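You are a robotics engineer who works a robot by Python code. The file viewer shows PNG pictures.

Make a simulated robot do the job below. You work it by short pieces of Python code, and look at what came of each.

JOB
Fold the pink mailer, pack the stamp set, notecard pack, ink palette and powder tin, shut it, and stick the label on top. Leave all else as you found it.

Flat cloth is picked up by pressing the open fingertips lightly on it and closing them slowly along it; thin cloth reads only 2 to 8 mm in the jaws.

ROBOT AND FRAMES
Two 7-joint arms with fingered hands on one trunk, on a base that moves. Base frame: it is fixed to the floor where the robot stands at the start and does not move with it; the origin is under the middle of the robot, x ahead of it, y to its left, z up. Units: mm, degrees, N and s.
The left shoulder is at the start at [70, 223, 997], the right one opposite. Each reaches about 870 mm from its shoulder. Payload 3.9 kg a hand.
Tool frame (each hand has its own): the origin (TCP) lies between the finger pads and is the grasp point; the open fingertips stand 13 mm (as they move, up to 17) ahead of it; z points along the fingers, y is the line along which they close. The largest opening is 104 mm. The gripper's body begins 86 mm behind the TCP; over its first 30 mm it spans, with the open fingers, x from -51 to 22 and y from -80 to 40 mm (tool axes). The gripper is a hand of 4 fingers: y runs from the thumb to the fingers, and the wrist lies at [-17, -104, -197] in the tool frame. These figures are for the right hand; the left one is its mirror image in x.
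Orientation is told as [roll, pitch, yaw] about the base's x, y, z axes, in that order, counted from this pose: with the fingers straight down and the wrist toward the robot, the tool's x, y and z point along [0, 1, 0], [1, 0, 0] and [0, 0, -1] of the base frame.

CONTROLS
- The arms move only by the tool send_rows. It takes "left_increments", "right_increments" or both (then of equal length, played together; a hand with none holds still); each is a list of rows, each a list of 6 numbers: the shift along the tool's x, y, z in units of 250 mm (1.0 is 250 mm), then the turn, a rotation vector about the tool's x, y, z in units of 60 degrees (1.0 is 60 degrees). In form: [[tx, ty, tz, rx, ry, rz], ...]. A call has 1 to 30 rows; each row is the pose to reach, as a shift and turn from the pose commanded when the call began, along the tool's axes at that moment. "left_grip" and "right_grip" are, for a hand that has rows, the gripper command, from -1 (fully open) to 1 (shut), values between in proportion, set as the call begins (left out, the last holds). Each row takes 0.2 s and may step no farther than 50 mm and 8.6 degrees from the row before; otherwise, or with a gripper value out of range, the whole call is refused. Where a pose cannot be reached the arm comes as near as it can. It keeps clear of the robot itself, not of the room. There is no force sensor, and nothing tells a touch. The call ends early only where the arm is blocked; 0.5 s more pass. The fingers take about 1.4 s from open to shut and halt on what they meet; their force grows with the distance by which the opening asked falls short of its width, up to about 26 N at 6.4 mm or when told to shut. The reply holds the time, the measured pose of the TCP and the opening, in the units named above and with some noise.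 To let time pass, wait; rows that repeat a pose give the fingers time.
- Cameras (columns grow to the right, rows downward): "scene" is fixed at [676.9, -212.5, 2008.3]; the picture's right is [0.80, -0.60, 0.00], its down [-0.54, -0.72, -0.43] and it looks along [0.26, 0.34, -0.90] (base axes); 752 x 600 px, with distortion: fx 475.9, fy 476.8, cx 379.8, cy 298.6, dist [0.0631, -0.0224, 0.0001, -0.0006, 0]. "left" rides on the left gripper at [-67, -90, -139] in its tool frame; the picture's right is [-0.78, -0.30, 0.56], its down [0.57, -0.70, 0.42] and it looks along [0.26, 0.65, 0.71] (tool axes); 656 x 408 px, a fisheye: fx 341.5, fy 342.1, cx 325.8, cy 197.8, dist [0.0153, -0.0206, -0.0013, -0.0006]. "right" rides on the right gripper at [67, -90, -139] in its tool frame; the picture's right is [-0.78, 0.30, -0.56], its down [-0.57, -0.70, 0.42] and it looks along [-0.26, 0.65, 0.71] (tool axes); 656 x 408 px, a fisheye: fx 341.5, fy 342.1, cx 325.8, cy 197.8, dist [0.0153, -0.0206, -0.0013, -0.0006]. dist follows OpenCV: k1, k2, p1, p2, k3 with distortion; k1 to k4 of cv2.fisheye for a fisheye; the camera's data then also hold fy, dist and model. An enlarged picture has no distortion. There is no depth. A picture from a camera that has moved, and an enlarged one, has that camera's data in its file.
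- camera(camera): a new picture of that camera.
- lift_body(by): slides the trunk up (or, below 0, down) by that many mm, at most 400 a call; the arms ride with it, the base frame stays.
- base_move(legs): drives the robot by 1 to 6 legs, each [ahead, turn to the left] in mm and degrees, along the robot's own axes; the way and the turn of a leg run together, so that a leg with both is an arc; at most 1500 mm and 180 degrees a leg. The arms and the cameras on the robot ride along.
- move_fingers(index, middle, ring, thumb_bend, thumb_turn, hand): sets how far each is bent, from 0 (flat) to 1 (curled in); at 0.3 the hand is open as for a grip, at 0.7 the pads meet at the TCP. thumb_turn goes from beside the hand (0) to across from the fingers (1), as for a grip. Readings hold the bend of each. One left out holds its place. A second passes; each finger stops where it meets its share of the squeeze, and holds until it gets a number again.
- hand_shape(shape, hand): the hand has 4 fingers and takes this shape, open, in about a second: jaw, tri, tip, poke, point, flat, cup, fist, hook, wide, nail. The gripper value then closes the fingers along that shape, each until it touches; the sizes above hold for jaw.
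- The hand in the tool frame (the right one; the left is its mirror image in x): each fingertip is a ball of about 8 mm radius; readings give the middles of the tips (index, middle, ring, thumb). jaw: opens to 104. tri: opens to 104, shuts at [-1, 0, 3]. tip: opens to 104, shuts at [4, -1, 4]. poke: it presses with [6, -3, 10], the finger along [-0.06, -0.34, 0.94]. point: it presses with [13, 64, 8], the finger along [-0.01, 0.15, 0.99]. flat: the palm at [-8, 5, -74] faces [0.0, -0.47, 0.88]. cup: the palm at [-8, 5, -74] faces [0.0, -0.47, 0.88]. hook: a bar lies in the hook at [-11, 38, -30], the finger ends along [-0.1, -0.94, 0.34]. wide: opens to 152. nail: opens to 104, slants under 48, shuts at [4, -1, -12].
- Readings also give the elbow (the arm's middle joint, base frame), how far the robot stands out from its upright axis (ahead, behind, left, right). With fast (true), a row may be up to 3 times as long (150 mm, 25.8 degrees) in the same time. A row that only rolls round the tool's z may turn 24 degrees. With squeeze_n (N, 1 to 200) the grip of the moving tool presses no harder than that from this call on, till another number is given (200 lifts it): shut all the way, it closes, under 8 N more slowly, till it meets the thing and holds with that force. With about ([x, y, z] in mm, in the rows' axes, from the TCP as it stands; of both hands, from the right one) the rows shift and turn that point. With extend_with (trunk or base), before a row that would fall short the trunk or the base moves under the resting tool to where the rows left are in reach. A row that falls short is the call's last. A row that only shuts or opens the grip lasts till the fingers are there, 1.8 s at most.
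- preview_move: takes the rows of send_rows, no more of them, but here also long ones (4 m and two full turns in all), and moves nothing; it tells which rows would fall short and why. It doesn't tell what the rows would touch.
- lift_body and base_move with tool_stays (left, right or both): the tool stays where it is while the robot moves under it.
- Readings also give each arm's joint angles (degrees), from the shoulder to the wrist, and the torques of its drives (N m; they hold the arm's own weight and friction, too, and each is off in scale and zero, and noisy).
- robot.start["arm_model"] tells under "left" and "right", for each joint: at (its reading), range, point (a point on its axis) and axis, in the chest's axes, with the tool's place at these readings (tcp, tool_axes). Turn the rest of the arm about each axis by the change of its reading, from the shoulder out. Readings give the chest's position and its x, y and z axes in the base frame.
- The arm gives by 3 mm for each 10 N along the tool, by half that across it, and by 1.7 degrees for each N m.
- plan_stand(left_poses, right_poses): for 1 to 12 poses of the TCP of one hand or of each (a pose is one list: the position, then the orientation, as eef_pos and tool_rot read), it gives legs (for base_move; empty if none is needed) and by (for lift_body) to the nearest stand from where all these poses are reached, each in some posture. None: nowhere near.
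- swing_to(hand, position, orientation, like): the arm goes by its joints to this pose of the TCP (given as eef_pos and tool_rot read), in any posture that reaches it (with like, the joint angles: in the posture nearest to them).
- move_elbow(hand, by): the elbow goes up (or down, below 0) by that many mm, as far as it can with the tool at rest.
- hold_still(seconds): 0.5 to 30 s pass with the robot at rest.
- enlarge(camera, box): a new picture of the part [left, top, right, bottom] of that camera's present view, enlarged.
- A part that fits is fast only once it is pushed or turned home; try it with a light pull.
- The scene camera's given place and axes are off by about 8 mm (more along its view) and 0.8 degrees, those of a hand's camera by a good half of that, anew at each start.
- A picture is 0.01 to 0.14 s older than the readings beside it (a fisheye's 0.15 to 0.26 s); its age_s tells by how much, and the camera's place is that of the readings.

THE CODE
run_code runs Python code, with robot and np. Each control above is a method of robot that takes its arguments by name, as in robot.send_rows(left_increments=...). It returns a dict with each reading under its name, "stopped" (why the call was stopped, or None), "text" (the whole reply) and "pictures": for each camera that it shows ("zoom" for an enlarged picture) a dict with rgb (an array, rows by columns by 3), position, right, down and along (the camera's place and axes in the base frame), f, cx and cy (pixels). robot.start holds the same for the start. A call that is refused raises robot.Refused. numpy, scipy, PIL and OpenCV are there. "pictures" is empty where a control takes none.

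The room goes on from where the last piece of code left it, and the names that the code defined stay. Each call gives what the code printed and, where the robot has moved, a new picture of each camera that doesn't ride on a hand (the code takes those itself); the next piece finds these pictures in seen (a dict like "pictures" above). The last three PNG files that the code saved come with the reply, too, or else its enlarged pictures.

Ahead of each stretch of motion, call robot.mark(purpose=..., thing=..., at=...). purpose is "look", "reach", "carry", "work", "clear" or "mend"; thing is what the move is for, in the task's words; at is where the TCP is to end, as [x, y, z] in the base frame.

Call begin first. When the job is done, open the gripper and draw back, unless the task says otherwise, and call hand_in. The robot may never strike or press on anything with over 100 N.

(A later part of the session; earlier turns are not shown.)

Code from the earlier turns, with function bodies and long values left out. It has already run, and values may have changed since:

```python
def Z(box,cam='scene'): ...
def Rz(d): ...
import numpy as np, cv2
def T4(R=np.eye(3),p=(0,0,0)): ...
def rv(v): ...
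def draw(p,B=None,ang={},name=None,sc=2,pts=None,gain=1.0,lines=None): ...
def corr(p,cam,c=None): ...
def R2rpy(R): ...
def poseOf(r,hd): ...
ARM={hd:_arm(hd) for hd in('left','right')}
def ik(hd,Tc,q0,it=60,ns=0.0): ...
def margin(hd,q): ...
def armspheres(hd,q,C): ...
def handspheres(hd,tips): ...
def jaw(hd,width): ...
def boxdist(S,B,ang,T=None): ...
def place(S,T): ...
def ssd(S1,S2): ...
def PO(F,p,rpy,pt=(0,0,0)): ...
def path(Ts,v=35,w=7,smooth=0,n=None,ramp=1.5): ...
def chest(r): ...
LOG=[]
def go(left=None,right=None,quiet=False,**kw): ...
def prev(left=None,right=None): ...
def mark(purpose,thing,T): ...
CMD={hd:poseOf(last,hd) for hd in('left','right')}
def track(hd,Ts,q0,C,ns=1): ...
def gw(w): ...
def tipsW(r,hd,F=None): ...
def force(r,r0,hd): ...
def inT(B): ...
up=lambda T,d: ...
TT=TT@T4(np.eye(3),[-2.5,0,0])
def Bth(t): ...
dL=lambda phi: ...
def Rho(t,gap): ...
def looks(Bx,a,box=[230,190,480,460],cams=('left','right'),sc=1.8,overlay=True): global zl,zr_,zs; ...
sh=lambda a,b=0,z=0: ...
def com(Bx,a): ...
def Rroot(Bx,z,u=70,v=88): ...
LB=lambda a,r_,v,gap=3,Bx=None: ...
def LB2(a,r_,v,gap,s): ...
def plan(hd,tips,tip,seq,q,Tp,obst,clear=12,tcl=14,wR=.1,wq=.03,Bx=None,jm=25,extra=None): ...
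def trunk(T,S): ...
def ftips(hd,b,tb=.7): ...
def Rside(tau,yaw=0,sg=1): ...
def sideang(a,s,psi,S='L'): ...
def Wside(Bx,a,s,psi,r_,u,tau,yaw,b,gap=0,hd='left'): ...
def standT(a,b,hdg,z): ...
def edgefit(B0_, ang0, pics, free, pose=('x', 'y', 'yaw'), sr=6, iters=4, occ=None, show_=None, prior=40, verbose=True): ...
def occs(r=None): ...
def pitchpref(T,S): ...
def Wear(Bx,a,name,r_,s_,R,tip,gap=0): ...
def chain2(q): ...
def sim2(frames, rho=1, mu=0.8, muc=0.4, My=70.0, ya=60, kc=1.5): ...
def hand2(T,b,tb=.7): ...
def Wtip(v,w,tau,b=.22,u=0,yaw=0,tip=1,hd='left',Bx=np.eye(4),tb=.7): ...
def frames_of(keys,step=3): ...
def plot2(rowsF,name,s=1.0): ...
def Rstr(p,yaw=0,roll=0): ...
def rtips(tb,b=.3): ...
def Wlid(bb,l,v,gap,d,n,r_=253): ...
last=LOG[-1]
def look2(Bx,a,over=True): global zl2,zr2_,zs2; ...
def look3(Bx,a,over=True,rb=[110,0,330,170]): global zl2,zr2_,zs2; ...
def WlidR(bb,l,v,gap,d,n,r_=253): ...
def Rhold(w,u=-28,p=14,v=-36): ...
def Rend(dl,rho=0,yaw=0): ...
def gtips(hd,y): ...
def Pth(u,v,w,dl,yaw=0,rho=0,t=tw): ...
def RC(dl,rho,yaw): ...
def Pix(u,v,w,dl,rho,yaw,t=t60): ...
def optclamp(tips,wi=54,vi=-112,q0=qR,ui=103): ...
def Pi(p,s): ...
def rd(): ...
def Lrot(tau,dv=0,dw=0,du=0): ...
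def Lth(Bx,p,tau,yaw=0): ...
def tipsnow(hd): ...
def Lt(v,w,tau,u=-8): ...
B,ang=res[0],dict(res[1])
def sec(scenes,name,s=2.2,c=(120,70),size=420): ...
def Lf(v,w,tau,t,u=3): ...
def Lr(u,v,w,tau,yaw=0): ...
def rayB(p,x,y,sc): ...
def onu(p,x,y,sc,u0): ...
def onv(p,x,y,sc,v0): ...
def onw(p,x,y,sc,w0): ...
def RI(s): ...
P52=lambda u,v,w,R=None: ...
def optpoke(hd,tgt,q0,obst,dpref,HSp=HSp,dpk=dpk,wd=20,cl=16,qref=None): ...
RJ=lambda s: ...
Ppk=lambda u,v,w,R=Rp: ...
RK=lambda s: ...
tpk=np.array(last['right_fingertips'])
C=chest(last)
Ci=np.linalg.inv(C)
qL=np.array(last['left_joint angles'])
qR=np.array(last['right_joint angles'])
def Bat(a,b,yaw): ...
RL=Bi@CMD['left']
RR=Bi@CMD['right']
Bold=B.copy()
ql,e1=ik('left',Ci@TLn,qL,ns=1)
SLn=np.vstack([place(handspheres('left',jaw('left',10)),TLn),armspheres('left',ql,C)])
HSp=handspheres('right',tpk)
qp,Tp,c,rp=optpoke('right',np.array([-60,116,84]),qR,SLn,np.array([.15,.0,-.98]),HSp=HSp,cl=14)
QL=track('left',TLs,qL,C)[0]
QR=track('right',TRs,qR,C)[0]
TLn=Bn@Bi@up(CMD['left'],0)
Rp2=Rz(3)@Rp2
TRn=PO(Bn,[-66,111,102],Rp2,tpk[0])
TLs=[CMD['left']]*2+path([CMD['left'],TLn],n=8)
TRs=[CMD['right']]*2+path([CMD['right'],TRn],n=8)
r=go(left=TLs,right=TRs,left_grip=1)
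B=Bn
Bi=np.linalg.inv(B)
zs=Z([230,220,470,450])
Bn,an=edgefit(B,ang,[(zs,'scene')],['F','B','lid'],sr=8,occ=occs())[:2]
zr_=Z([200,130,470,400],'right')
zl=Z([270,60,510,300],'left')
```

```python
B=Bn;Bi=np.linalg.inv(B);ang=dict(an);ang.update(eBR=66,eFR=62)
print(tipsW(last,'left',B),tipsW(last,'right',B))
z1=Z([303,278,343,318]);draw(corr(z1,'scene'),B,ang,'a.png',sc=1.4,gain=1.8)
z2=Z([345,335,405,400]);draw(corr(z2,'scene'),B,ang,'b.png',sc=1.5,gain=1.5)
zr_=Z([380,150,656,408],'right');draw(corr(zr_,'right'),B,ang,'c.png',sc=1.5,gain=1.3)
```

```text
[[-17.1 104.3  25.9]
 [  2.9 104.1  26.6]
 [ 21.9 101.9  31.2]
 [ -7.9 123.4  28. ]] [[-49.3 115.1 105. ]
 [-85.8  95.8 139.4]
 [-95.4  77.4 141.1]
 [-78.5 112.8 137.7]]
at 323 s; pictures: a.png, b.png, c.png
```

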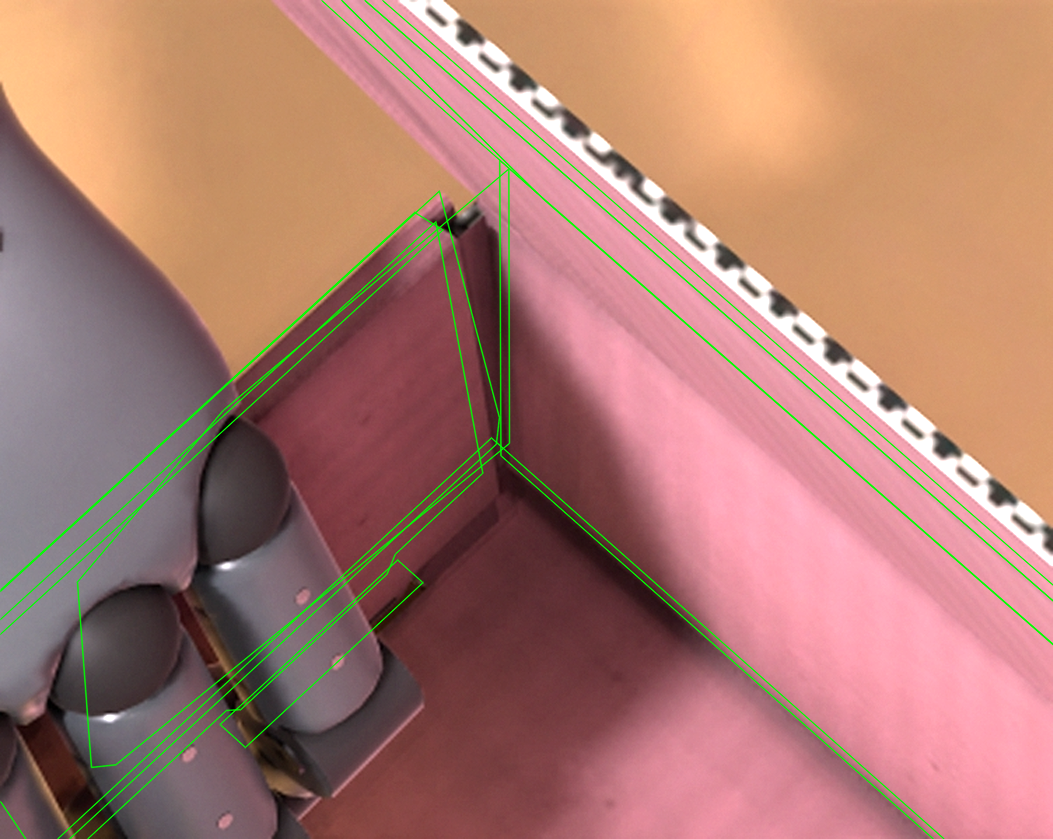

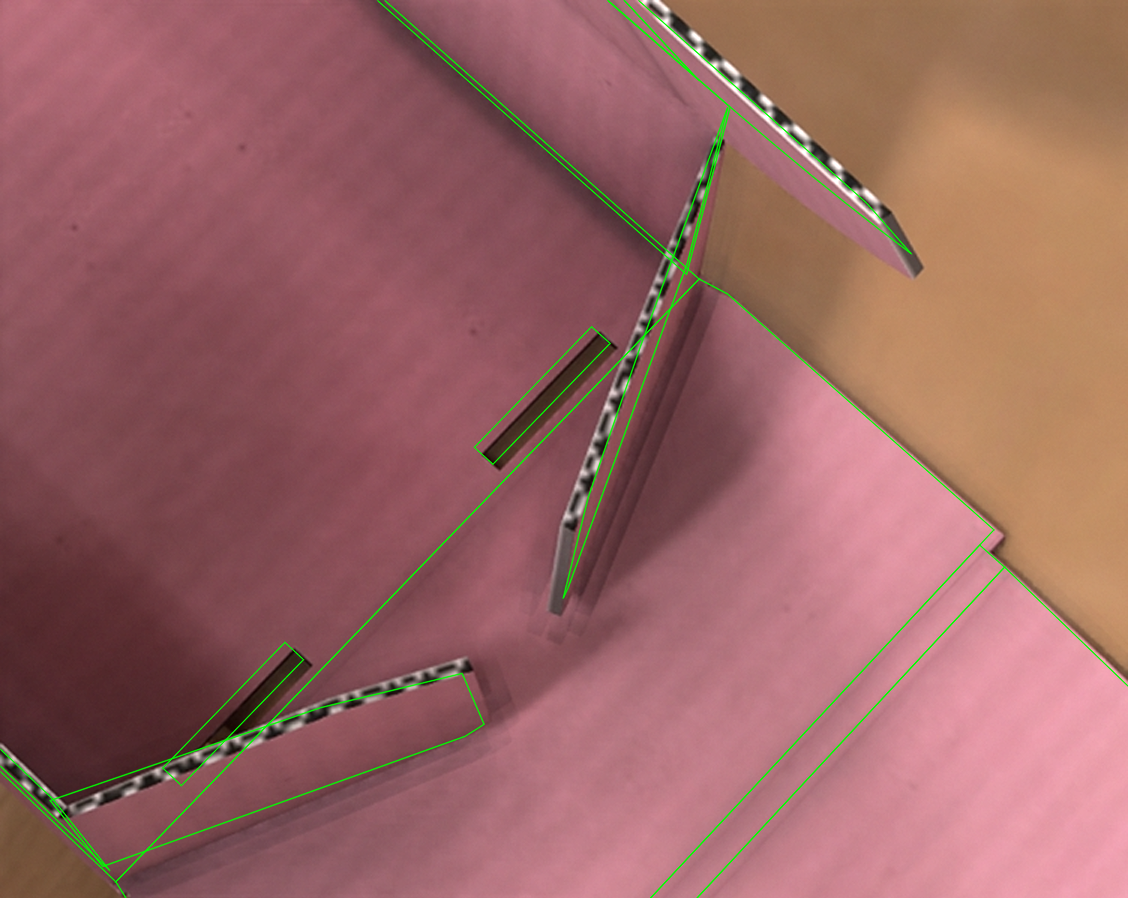

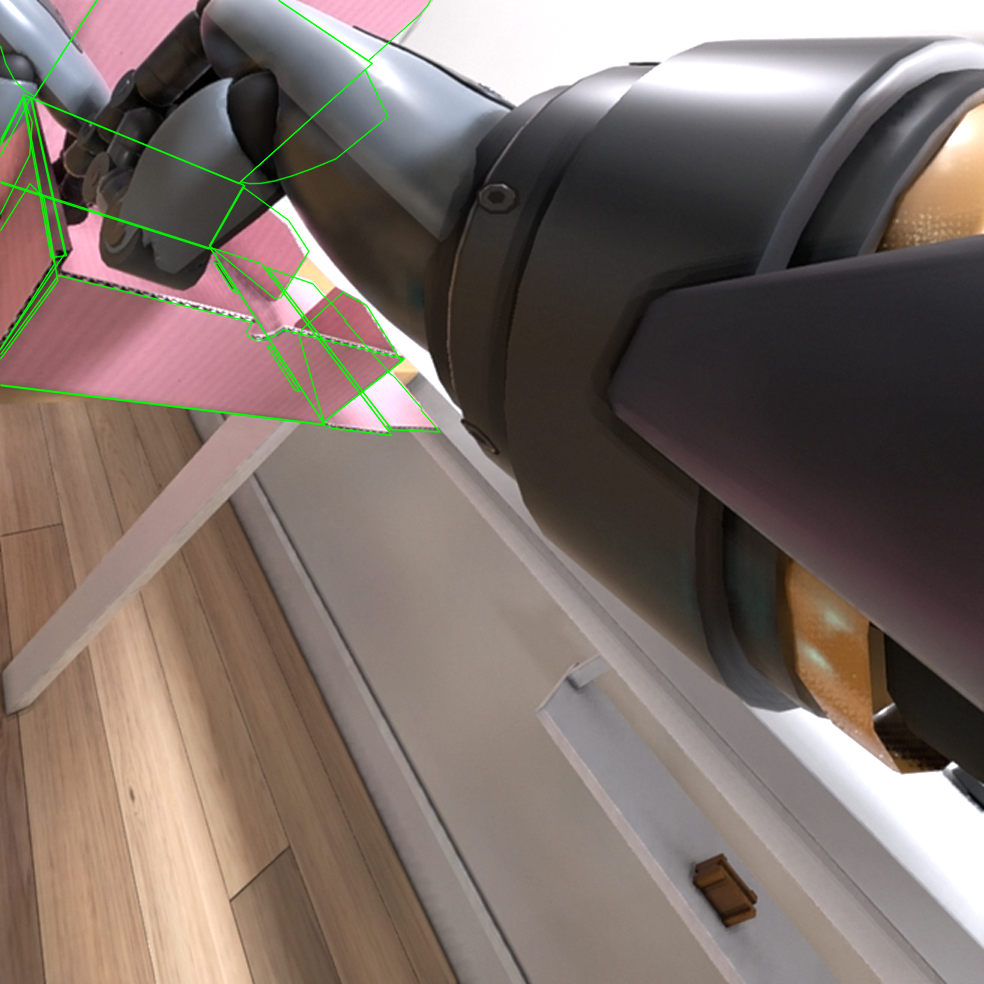

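```python
B=B@T4(p=[0,-2.3,0]);Bi=np.linalg.inv(B);ang.update(B=86,lid=16,F=86)
tpk=np.array(last['right_fingertips']);rr0=last
TLc=Bi@CMD['left'];print(TLc[:3,3],(Bi@poseOf(last,'left'))[:3,3])
TLo=TLc.copy();TLo[1,3]=114.8;TLo[2,3]-=1;TLo=B@TLo
Rq=(Bi@CMD['right'])[:3,:3];Pq=lambda u,v,w:PO(B,[u,v,w],Rq,tpk[0])
SLh=np.vstack([place(handspheres('left',jaw('left',12)),TLo)]);print(ssd(SLh,place(handspheres('right',tpk),Pq(-56,114,82))))
mark('work','pink mailer left inner wall',Pq(-56,113,75))
r=go(left=[TLo]*3,right=path([CMD['right'],Pq(-57,113.5,92)],n=3),left_grip=gw(13),quiet=True)
print(r['left_gripper_width'],tipsW(r,'left',B),tipsW(r,'right',B)[0])
r=go(right=[Pq(-56,113.3,86),Pq(-56,113,81),Pq(-56,112.5,77),Pq(-56,112.5,75)])
print(r['left_gripper_width'],tipsW(r,'left',B),tipsW(r,'right',B)[0],force(r,rr0,'right'))
z1=Z([303,278,343,318]);draw(corr(z1,'scene'),None,ang,'a.png',sc=1.4,gain=1.8)
zl=Z([270,100,470,300],'left');draw(corr(zl,'left'),None,ang,'b.png',sc=1.4,gain=1.5)
```

```text
[ -6.7 118.4  28.5] [ -8.1 118.7  28.8]
16.113398117386822
14.7 [[-14.6  98.8  24. ]
 [  4.8  99.4  24.8]
 [ 24.8  99.4  28.9]
 [ -6.  123.5  24.5]] [-57.4 114.2  92.5]
t 325.8 stopped None chest [304.8, 46.3, 1208.7]
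right table [12.  65.3 83.8] [ 12.2 -35.1 -23.4] err(table) [0.1 0.  5.9] rot [-0.2  0.3  0.2] w 0.2
   q [42.9, 10.4, -87.0, 91.4, -28.1, -102.9, 114.4] tau [8.97, -1.54, 5.22, 2.48, 1.21, 0.06, -0.23] 
   tips [[6.6, 1.6, 3.9], [-11.2, -3.8, -46.2], [-30.3, -6.2, -54.0], [6.2, -2.8, -39.8]] [0.7, 0.93, 0.95, 1.0, 1.0]
11.4 [[-16.2 101.8  25. ]
 [  2.9 100.3  26.4]
 [ 20.6 102.6  28.2]
 [ -6.7 125.2  25.4]] [-55.7 111.5  81. ] [ 3.6  0.9 11.3]
at 326 s; pictures: scene, a.png, b.png
```

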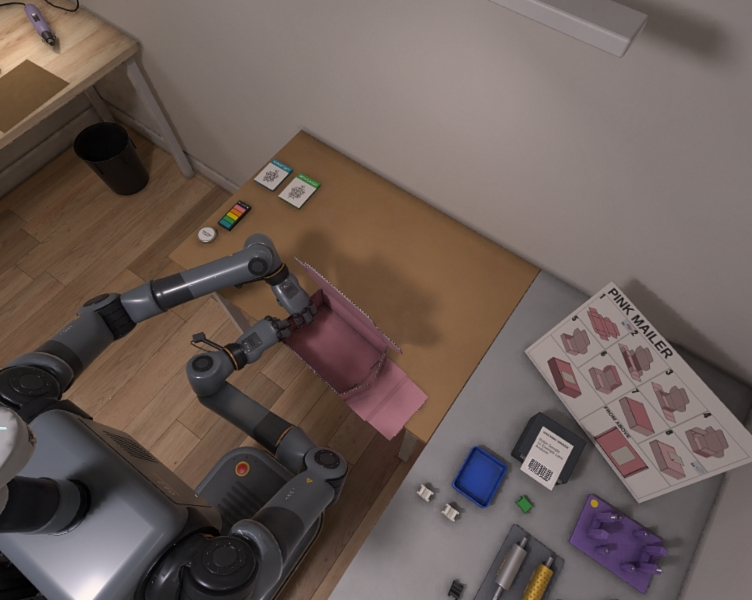

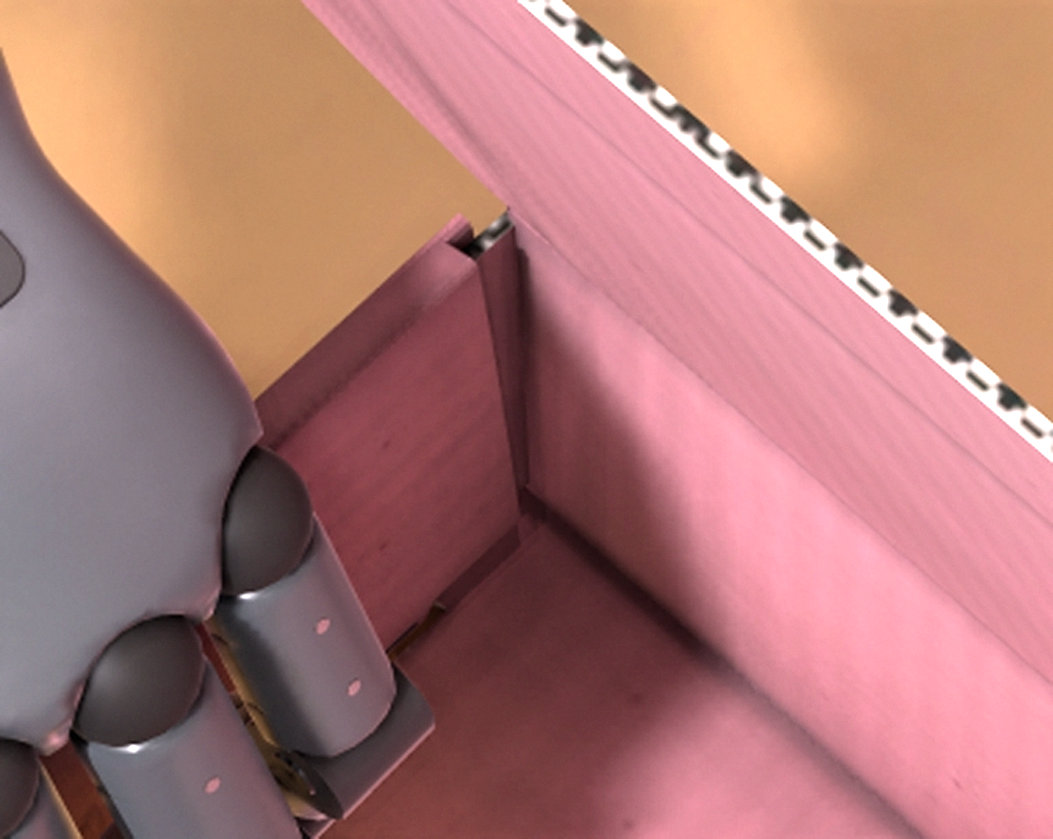

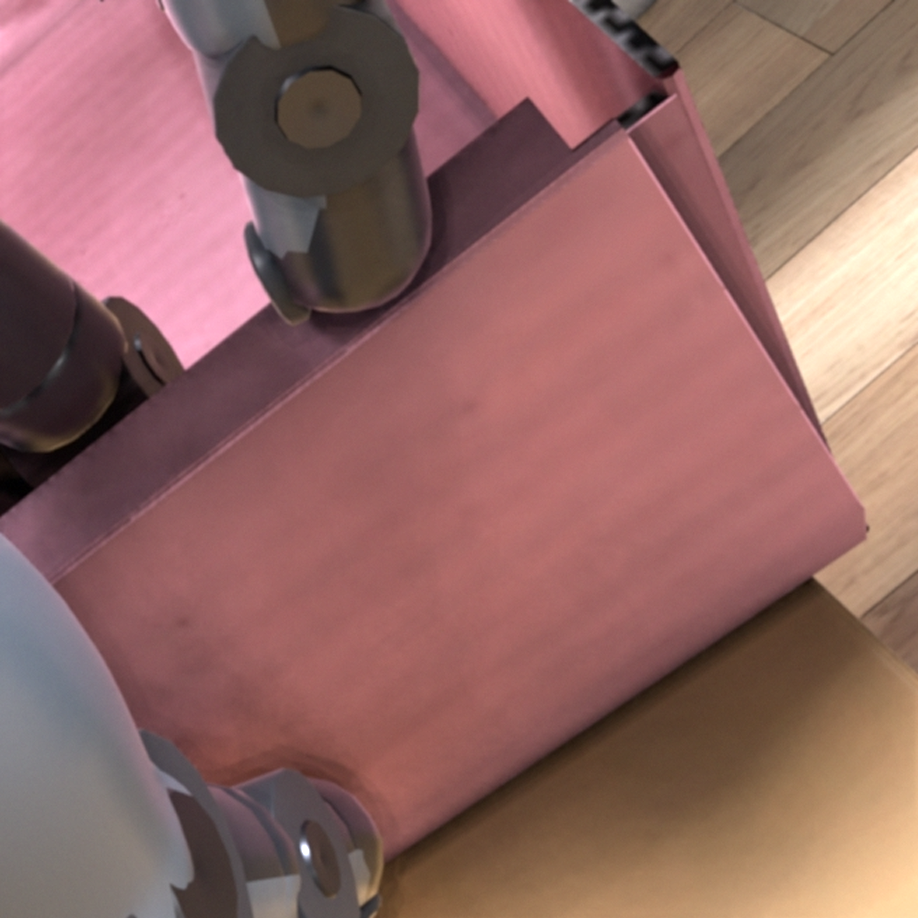

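```python
cl=corr(zl,'left')
a_=onu(cl,528,98,1.4,-76);b_=onu(cl,573,150,1.4,-76);print(a_,b_,a_-b_)
print(onu(cl,615,122,1.4,-80),onu(cl,627,133,1.4,-80),onu(cl,864,510,1.4,-80))
z1=Z([312,298,328,314]);draw(corr(z1,'scene'),None,ang,'a.png',sc=1.3,gain=2.6)
zl=Z([375,100,435,160],'left');draw(corr(zl,'left'),None,ang,'b.png',sc=1.3,gain=1.7)
zr_=Z([200,180,420,400],'right');draw(corr(zr_,'right'),None,ang,'c.png',sc=1.5,gain=1.5)
```

```text
[-76.  102.3  69.8] [-76.  110.2  68.3] [ 0.  -7.9  1.4]
[-80.  112.3  69.7] [-80.  114.9  70.2] [-80.  113.4  -2.4]
at 326 s; pictures: a.png, b.png, c.png
```

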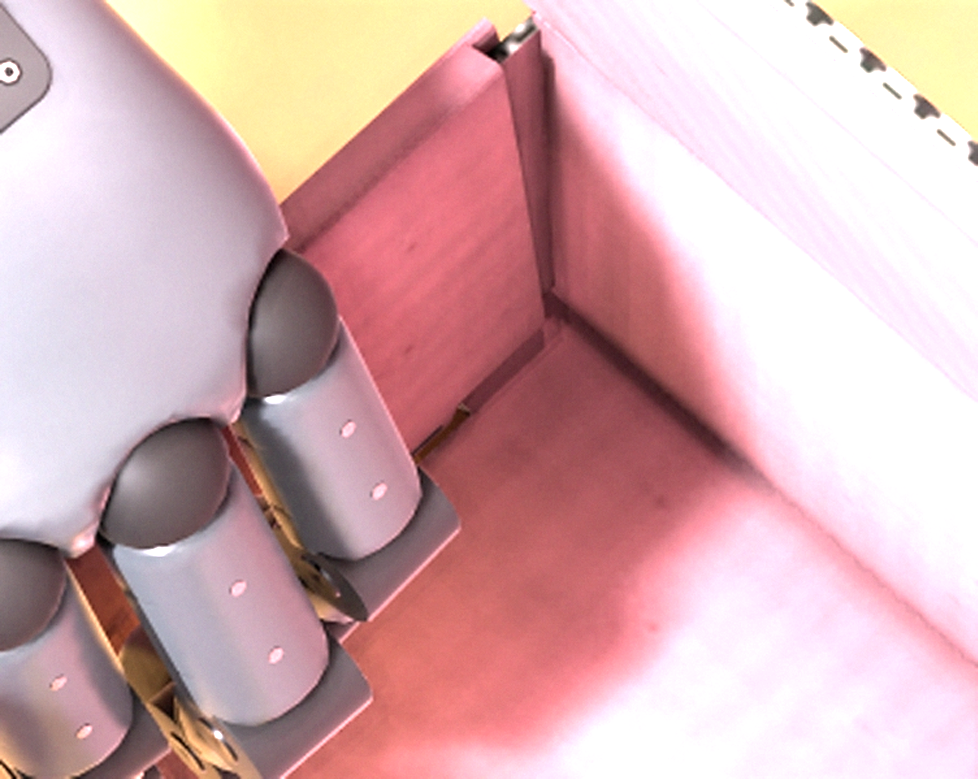

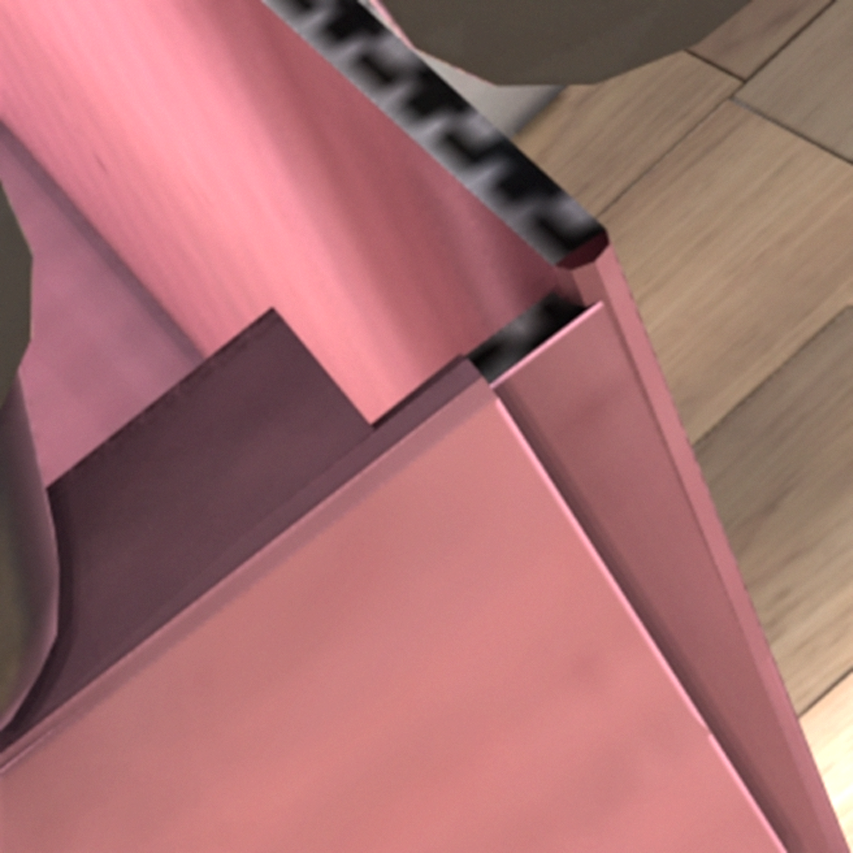

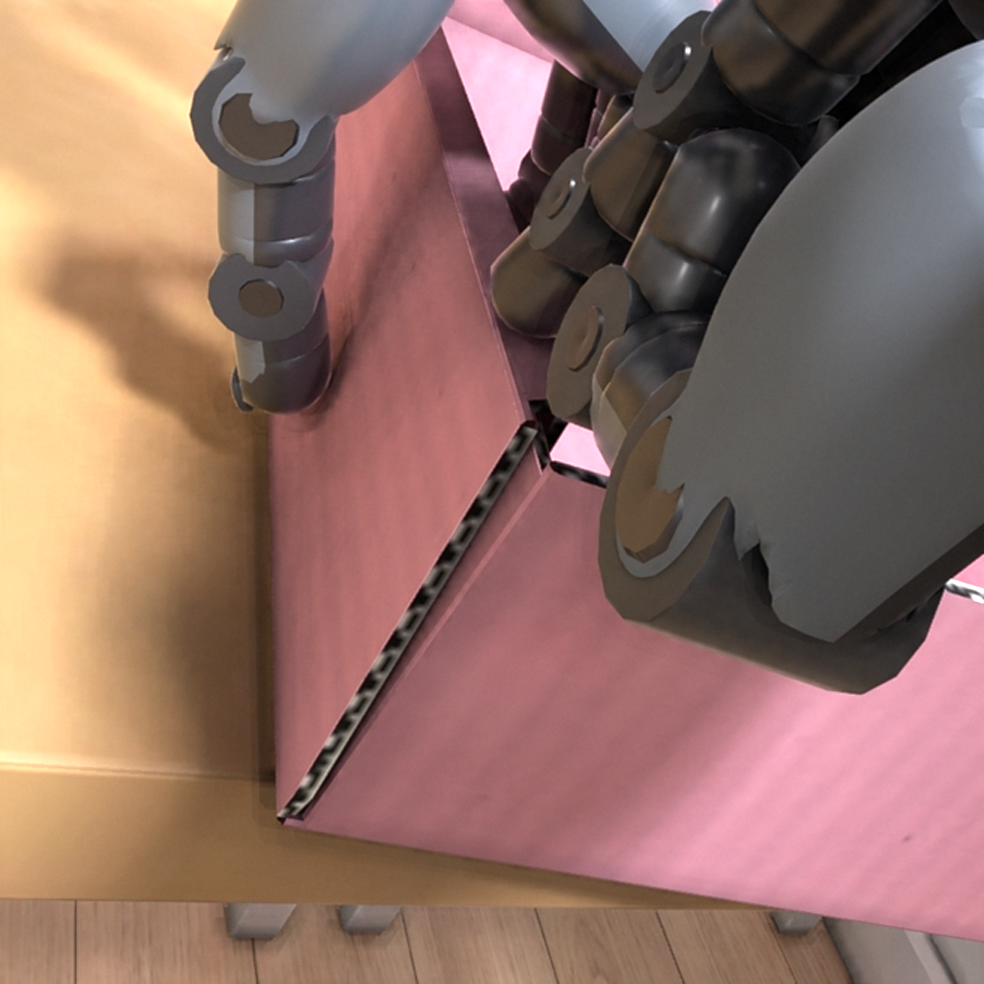

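```python
r=go(right=[Pq(-56,112.5,72),Pq(-56,112.5,69)])
print(r['left_gripper_width'],tipsW(r,'left',B),tipsW(r,'right',B)[0],force(r,rr0,'right'));print([k for k in r if k not in LOG[0]])
z1=Z([300,286,340,326]);draw(corr(z1,'scene'),None,ang,'a.png',sc=1.3,gain=2.6)
zl=Z([375,100,435,160],'left');draw(corr(zl,'left'),None,ang,'b.png',sc=1.3,gain=1.7)
```

```text
t 327.1 stopped None chest [302.6, 45.0, 1207.7]
right table [11.3 67.7 82.7] [ 12.8 -35.6 -23.6] err(table) [-0.7  2.5 10.8] rot [-0.7  0.7  0.3] w 0.2
   q [42.6, 10.2, -87.3, 90.9, -28.7, -102.7, 115.0] tau [5.05, -0.89, 2.36, 0.85, 2.92, 0.4, -0.29] 
   tips [[7.5, 3.2, 4.3], [-11.2, -3.8, -46.2], [-30.3, -6.2, -54.0], [6.2, -2.8, -39.8]] [0.7, 0.93, 0.95, 1.0, 1.0]
13.5 [[-16.1  99.8  25.9]
 [  3.1  98.4  25.8]
 [ 22.3  97.2  28.7]
 [ -6.8 128.3  24.6]] [-55.1 114.3  80.8] [ 5.2  0.8 19.2]
["right joints allow a turn about the tool's z of", 'pictures']
at 327 s; pictures: scene, a.png, b.png
```

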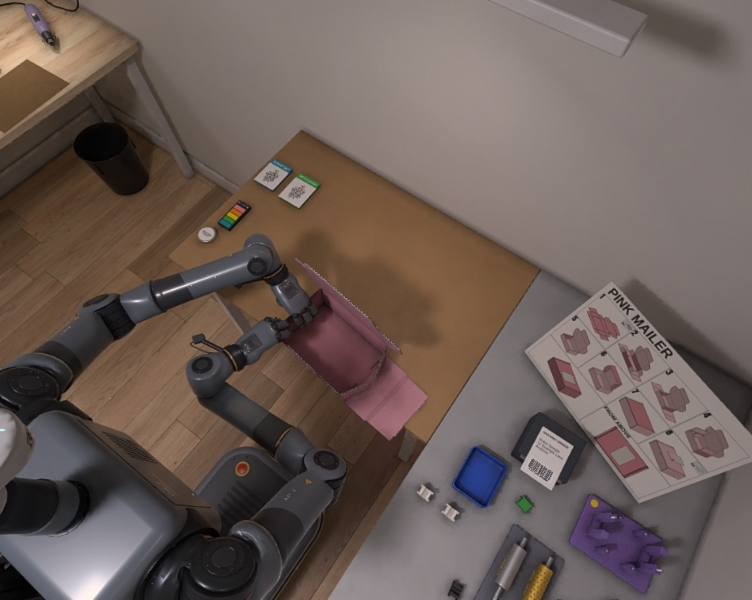

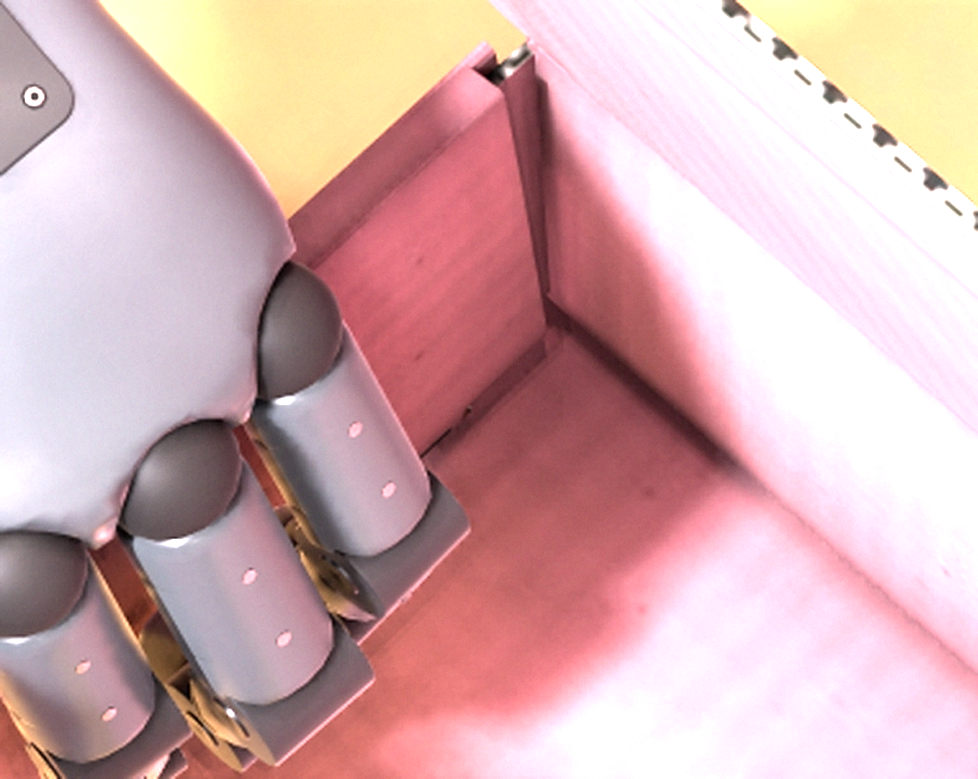

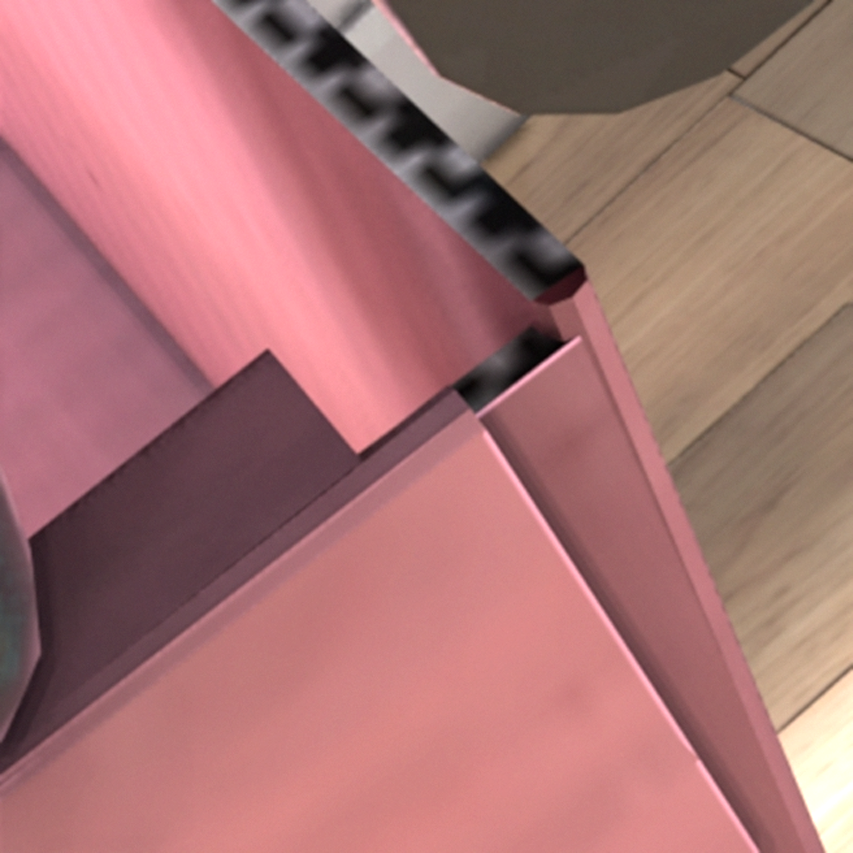

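```python
mark('clear','pink mailer left inner wall',Pq(-62,100,106))
r=go(right=path([CMD['right'],Pq(-57,113,90),Pq(-62,100,106)],n=3),left=[CMD['left']],left_grip=gw(24),quiet=True)
print(r['left_gripper_width'],tipsW(r,'left',B))
z1=Z([300,286,340,326]);draw(corr(z1,'scene'),None,ang,'a.png',sc=1.3,gain=2.6)
zl=Z([375,100,435,160],'left');draw(corr(zl,'left'),None,ang,'b.png',sc=1.3,gain=1.7)
zr_=Z([200,180,420,400],'right');draw(corr(zr_,'right'),None,ang,'c.png',sc=1.5,gain=1.5)
```

```text
24.9 [[-16.8  94.9  24.6]
 [  3.4  93.4  24.4]
 [ 22.6  92.6  27.8]
 [ -6.  135.8  22.1]]
at 328 s; pictures: scene, a.png, b.png, c.png
```

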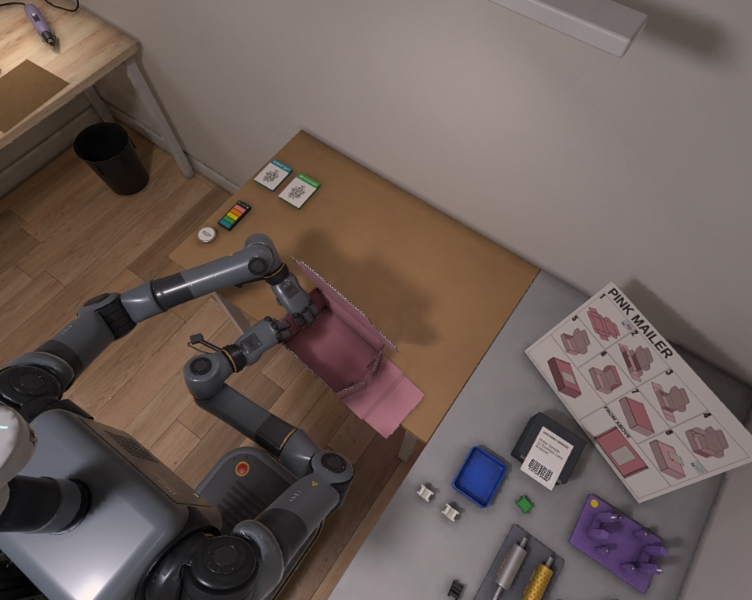

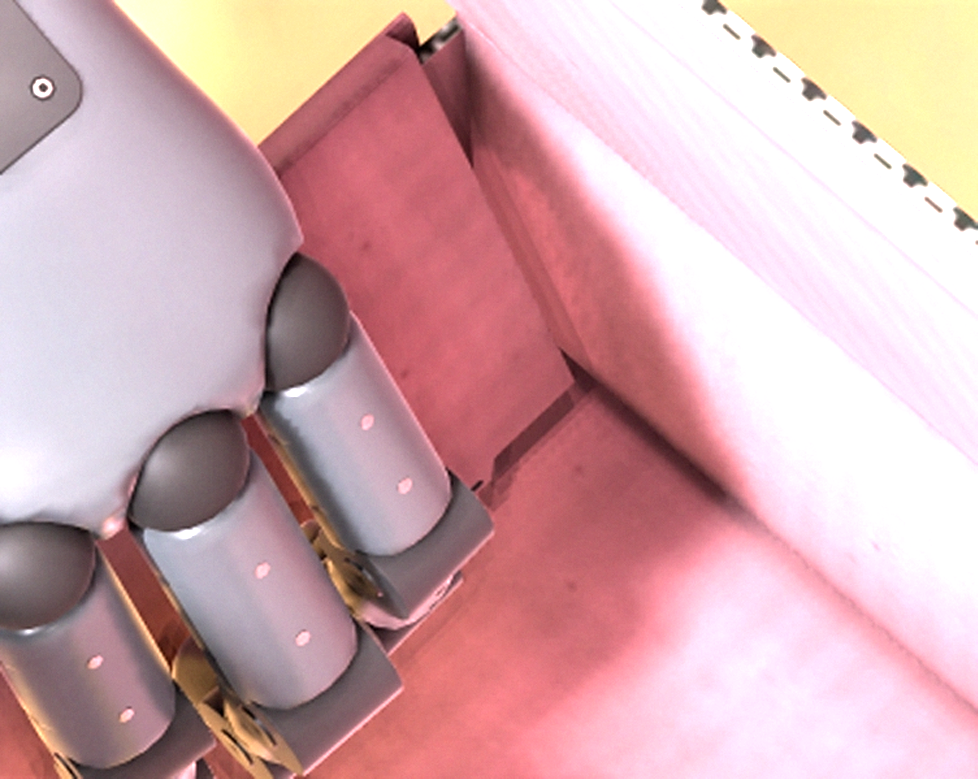

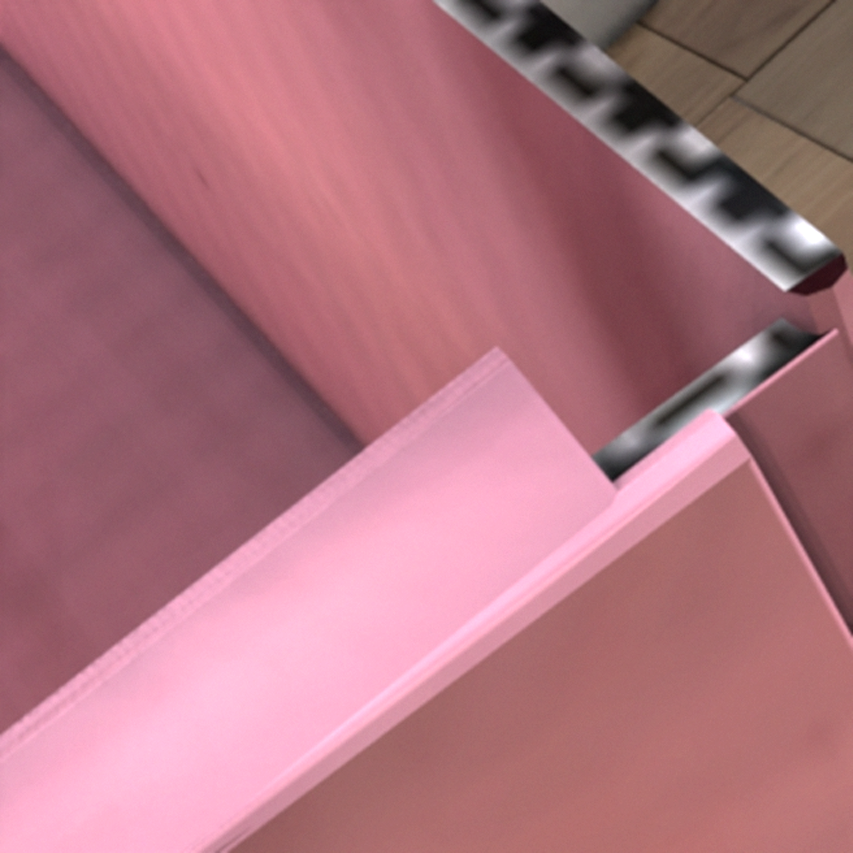

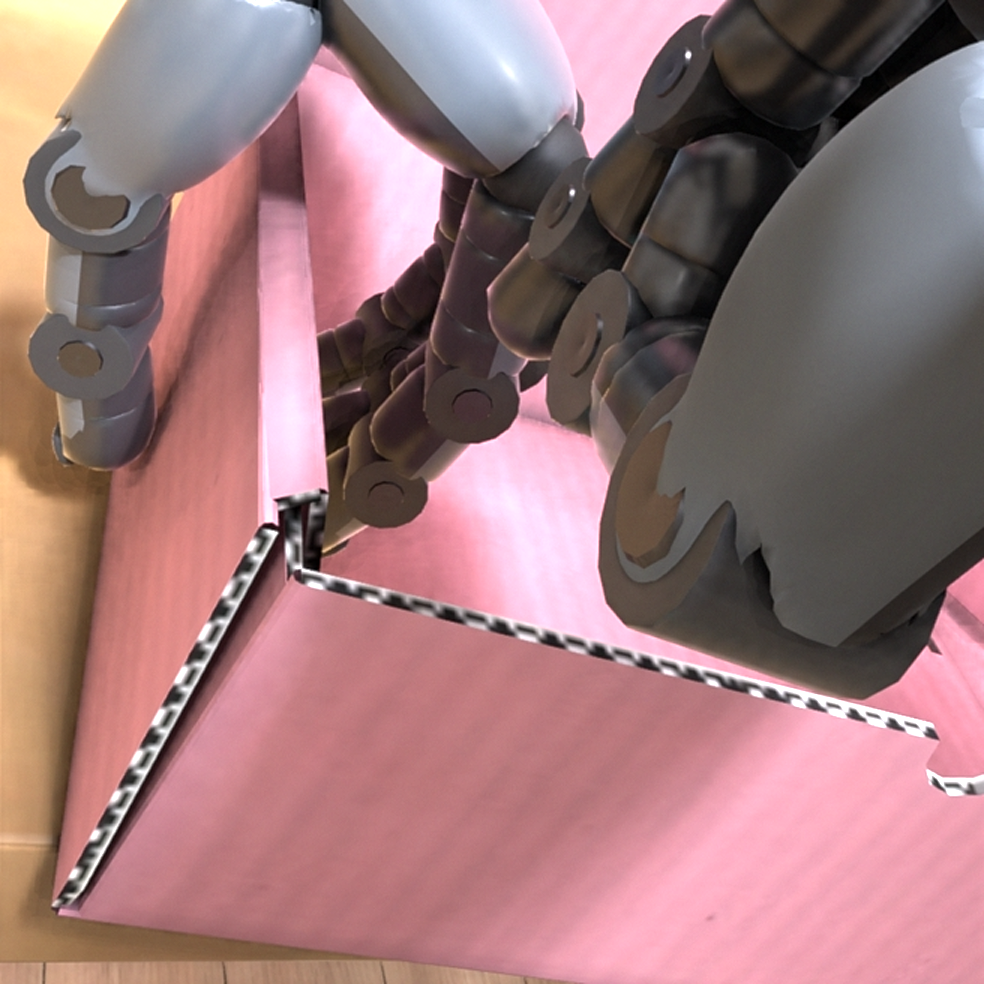

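```python
mark('mend','pink mailer left inner wall',Pq(-56,111,92))
r=go(left=[CMD['left']]*3,right=path([CMD['right'],Pq(-56,109,93)],n=3),left_grip=gw(12),quiet=True)
print(r['left_gripper_width'],tipsW(r,'left',B),tipsW(r,'right',B)[0])
z1=Z([300,286,340,326]);draw(corr(z1,'scene'),None,ang,'a.png',sc=1.3,gain=2.6)
zl=Z([300,80,460,240],'left');draw(corr(zl,'left'),None,ang,'b.png',sc=1.5,gain=1.7)
zr_=Z([260,200,380,320],'right');draw(corr(zr_,'right'),B,ang,'c.png',sc=1.5,gain=1.7,pts=tipsW(r,'right')[:1])
```

```text
14.0 [[-14.8 102.6  24.5]
 [  3.5 100.9  25.8]
 [ 21.2 101.1  27.9]
 [ -7.1 121.8  26.9]] [-58.5 109.5  94.4]
at 329 s; pictures: scene, a.png, b.png, c.png
```

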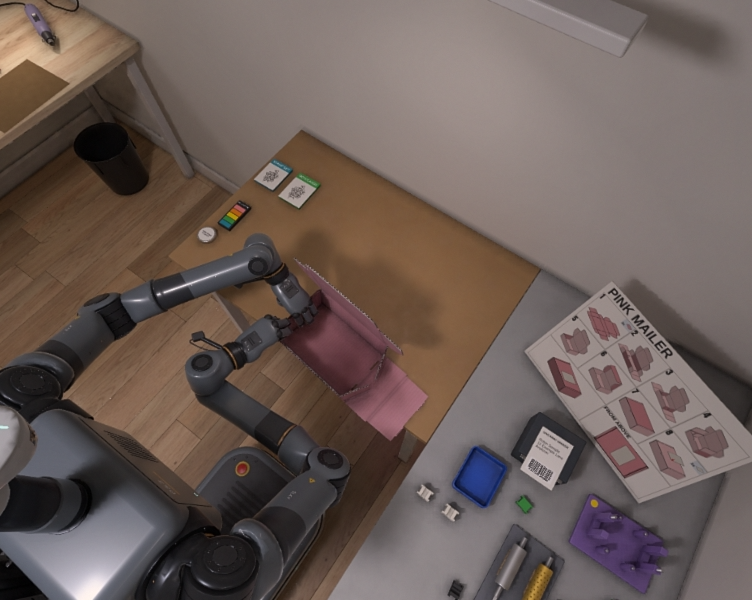

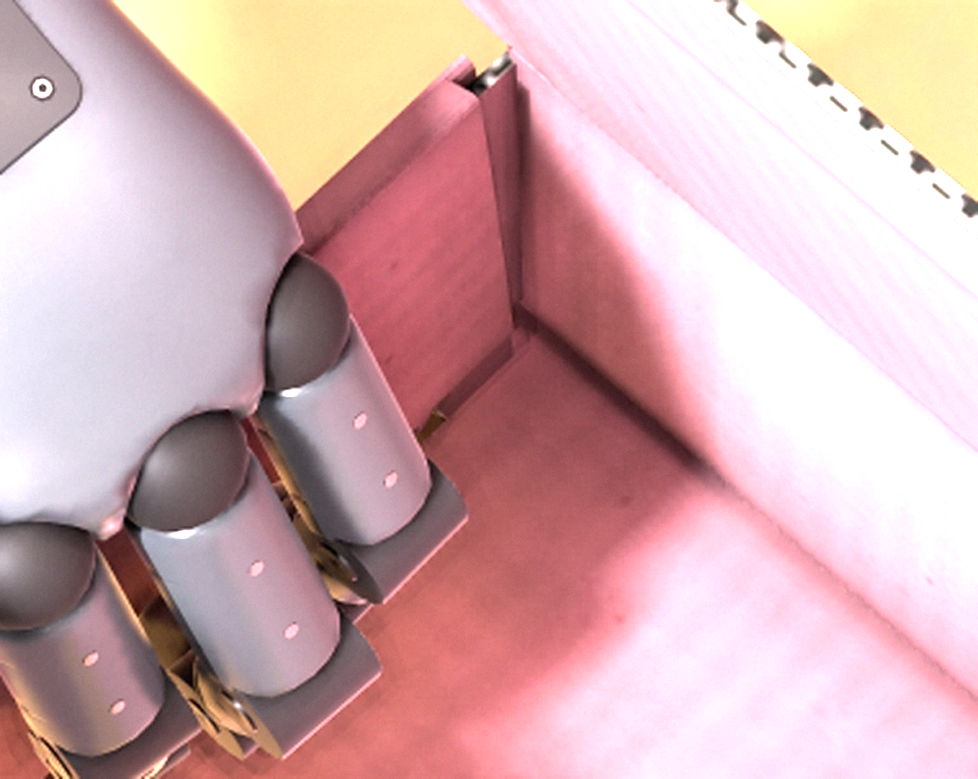

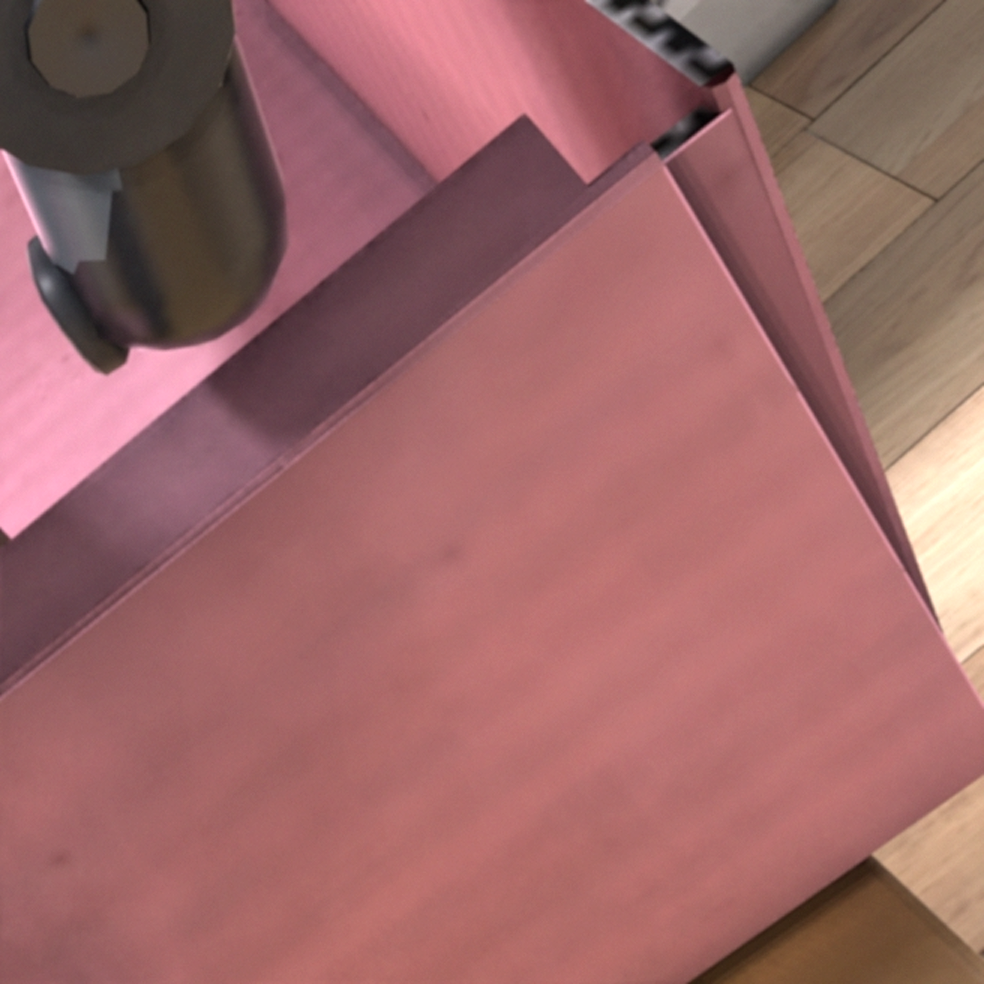

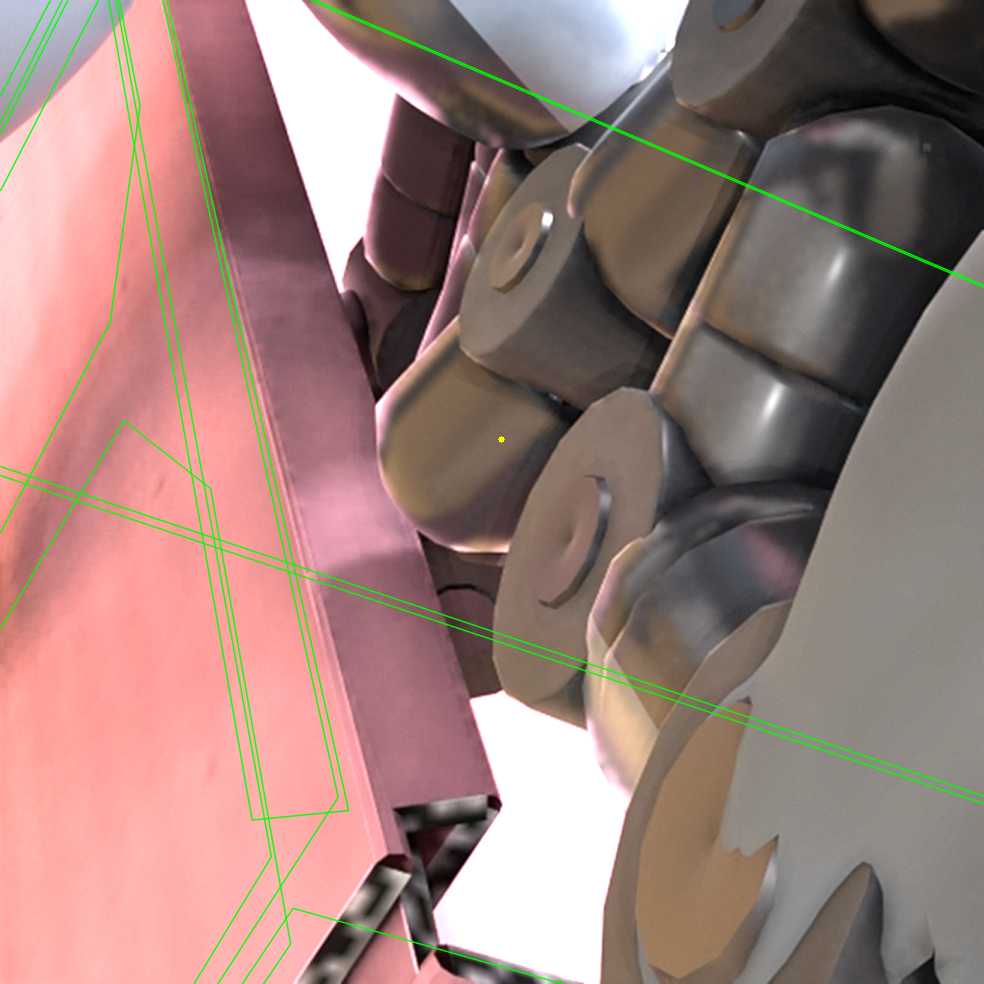

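```python
cl,cr=corr(zl,'left'),corr(zr_,'right')
def triB(obs):
    A=np.zeros((3,3));b=np.zeros(3)
    for o,d in obs:
        d=d/np.linalg.norm(d);M=np.eye(3)-np.outer(d,d);A+=M;b+=M@o
    x=np.linalg.solve(A,b);return x,[round(float(np.linalg.norm(np.cross(x-o,d/np.linalg.norm(d)))),1) for o,d in obs]
ball,e=triB([rayB(cl,172,232,1.5),rayB(cr,478,452,1.5)]);print('ball',ball,e,'kin',tipsW(last,'right',B)[0])
off=tipsW(last,'right',B)[0]-ball
for nm,l_,r_ in (('inner corner',(525,115),(497,798)),('outer corner',(587,182),(395,808)),('side top outer',(665,167),(383,858))):
    x,e=triB([rayB(cl,*l_,1.5),rayB(cr,*r_,1.5)]);print(nm,x+off,e)
x,e=triB([rayB(cl,525,115,1.5),rayB(cr,497,798,1.5)])
print('edge further back',onw(cl,10,538,1.5,x[2])+off,onw(cr,245,0,1.5,x[2])+off)
```

```text
ball [-59.6 110.6  94.4] [1.1, 1.1] kin [-58.5 109.5  94.4]
inner corner [-79.1 106.2  82.5] [1.1, 1.1]
outer corner [-79.3 112.1  79.9] [1.2, 1.2]
side top outer [-83.2 113.4  78.6] [0.8, 0.8]
edge further back [-36.6 104.2  82.5] [ 41.7 109.2  82.5]
at 329 s; pictures: none, as the robot has not moved
```

```python
mark('work','pink mailer left inner wall',Pq(-56,106,70))
r=go(right=[Pq(-56,108.6,88),Pq(-56,108.6,83),Pq(-56,108.6,78),Pq(-56,108,74),Pq(-56,106.5,71)])
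print(r['left_gripper_width'],tipsW(r,'left',B),tipsW(r,'right',B)[0],force(r,rr0,'right'));print([k for k in r if k not in LOG[0]])
z1=Z([300,286,340,326]);draw(corr(z1,'scene'),None,ang,'a.png',sc=1.3,gain=2.6)
zl=Z([300,80,460,240],'left');draw(corr(zl,'left'),None,ang,'b.png',sc=1.5,gain=1.7)
```

```text
t 330.8 stopped None chest [303.1, 46.0, 1206.6]
right table [ 9.3 60.2 80.2] [ 12.5 -35.1 -23.4] err(table) [-1.9  1.   6.3] rot [-0.2  0.5  0.3] w 0.2
   q [42.0, 11.4, -86.9, 92.3, -28.9, -102.6, 114.4] tau [7.91, -0.31, 5.04, 2.03, 1.43, 0.2, -0.2] 
   tips [[6.4, 2.2, 4.6], [-11.2, -3.8, -46.2], [-30.3, -6.2, -54.0], [7.2, -2.9, -39.6]] [0.7, 0.93, 0.95, 1.0, 1.0]
10.2 [[-16.7 101.7  24.8]
 [  1.4 100.3  25. ]
 [ 21.6 101.   28.6]
 [ -7.7 127.1  23.9]] [-56.9 105.9  77.2] [ 2.3  0.6 12.8]
["right joints allow a turn about the tool's z of", 'pictures']
at 331 s; pictures: scene, a.png, b.png
```

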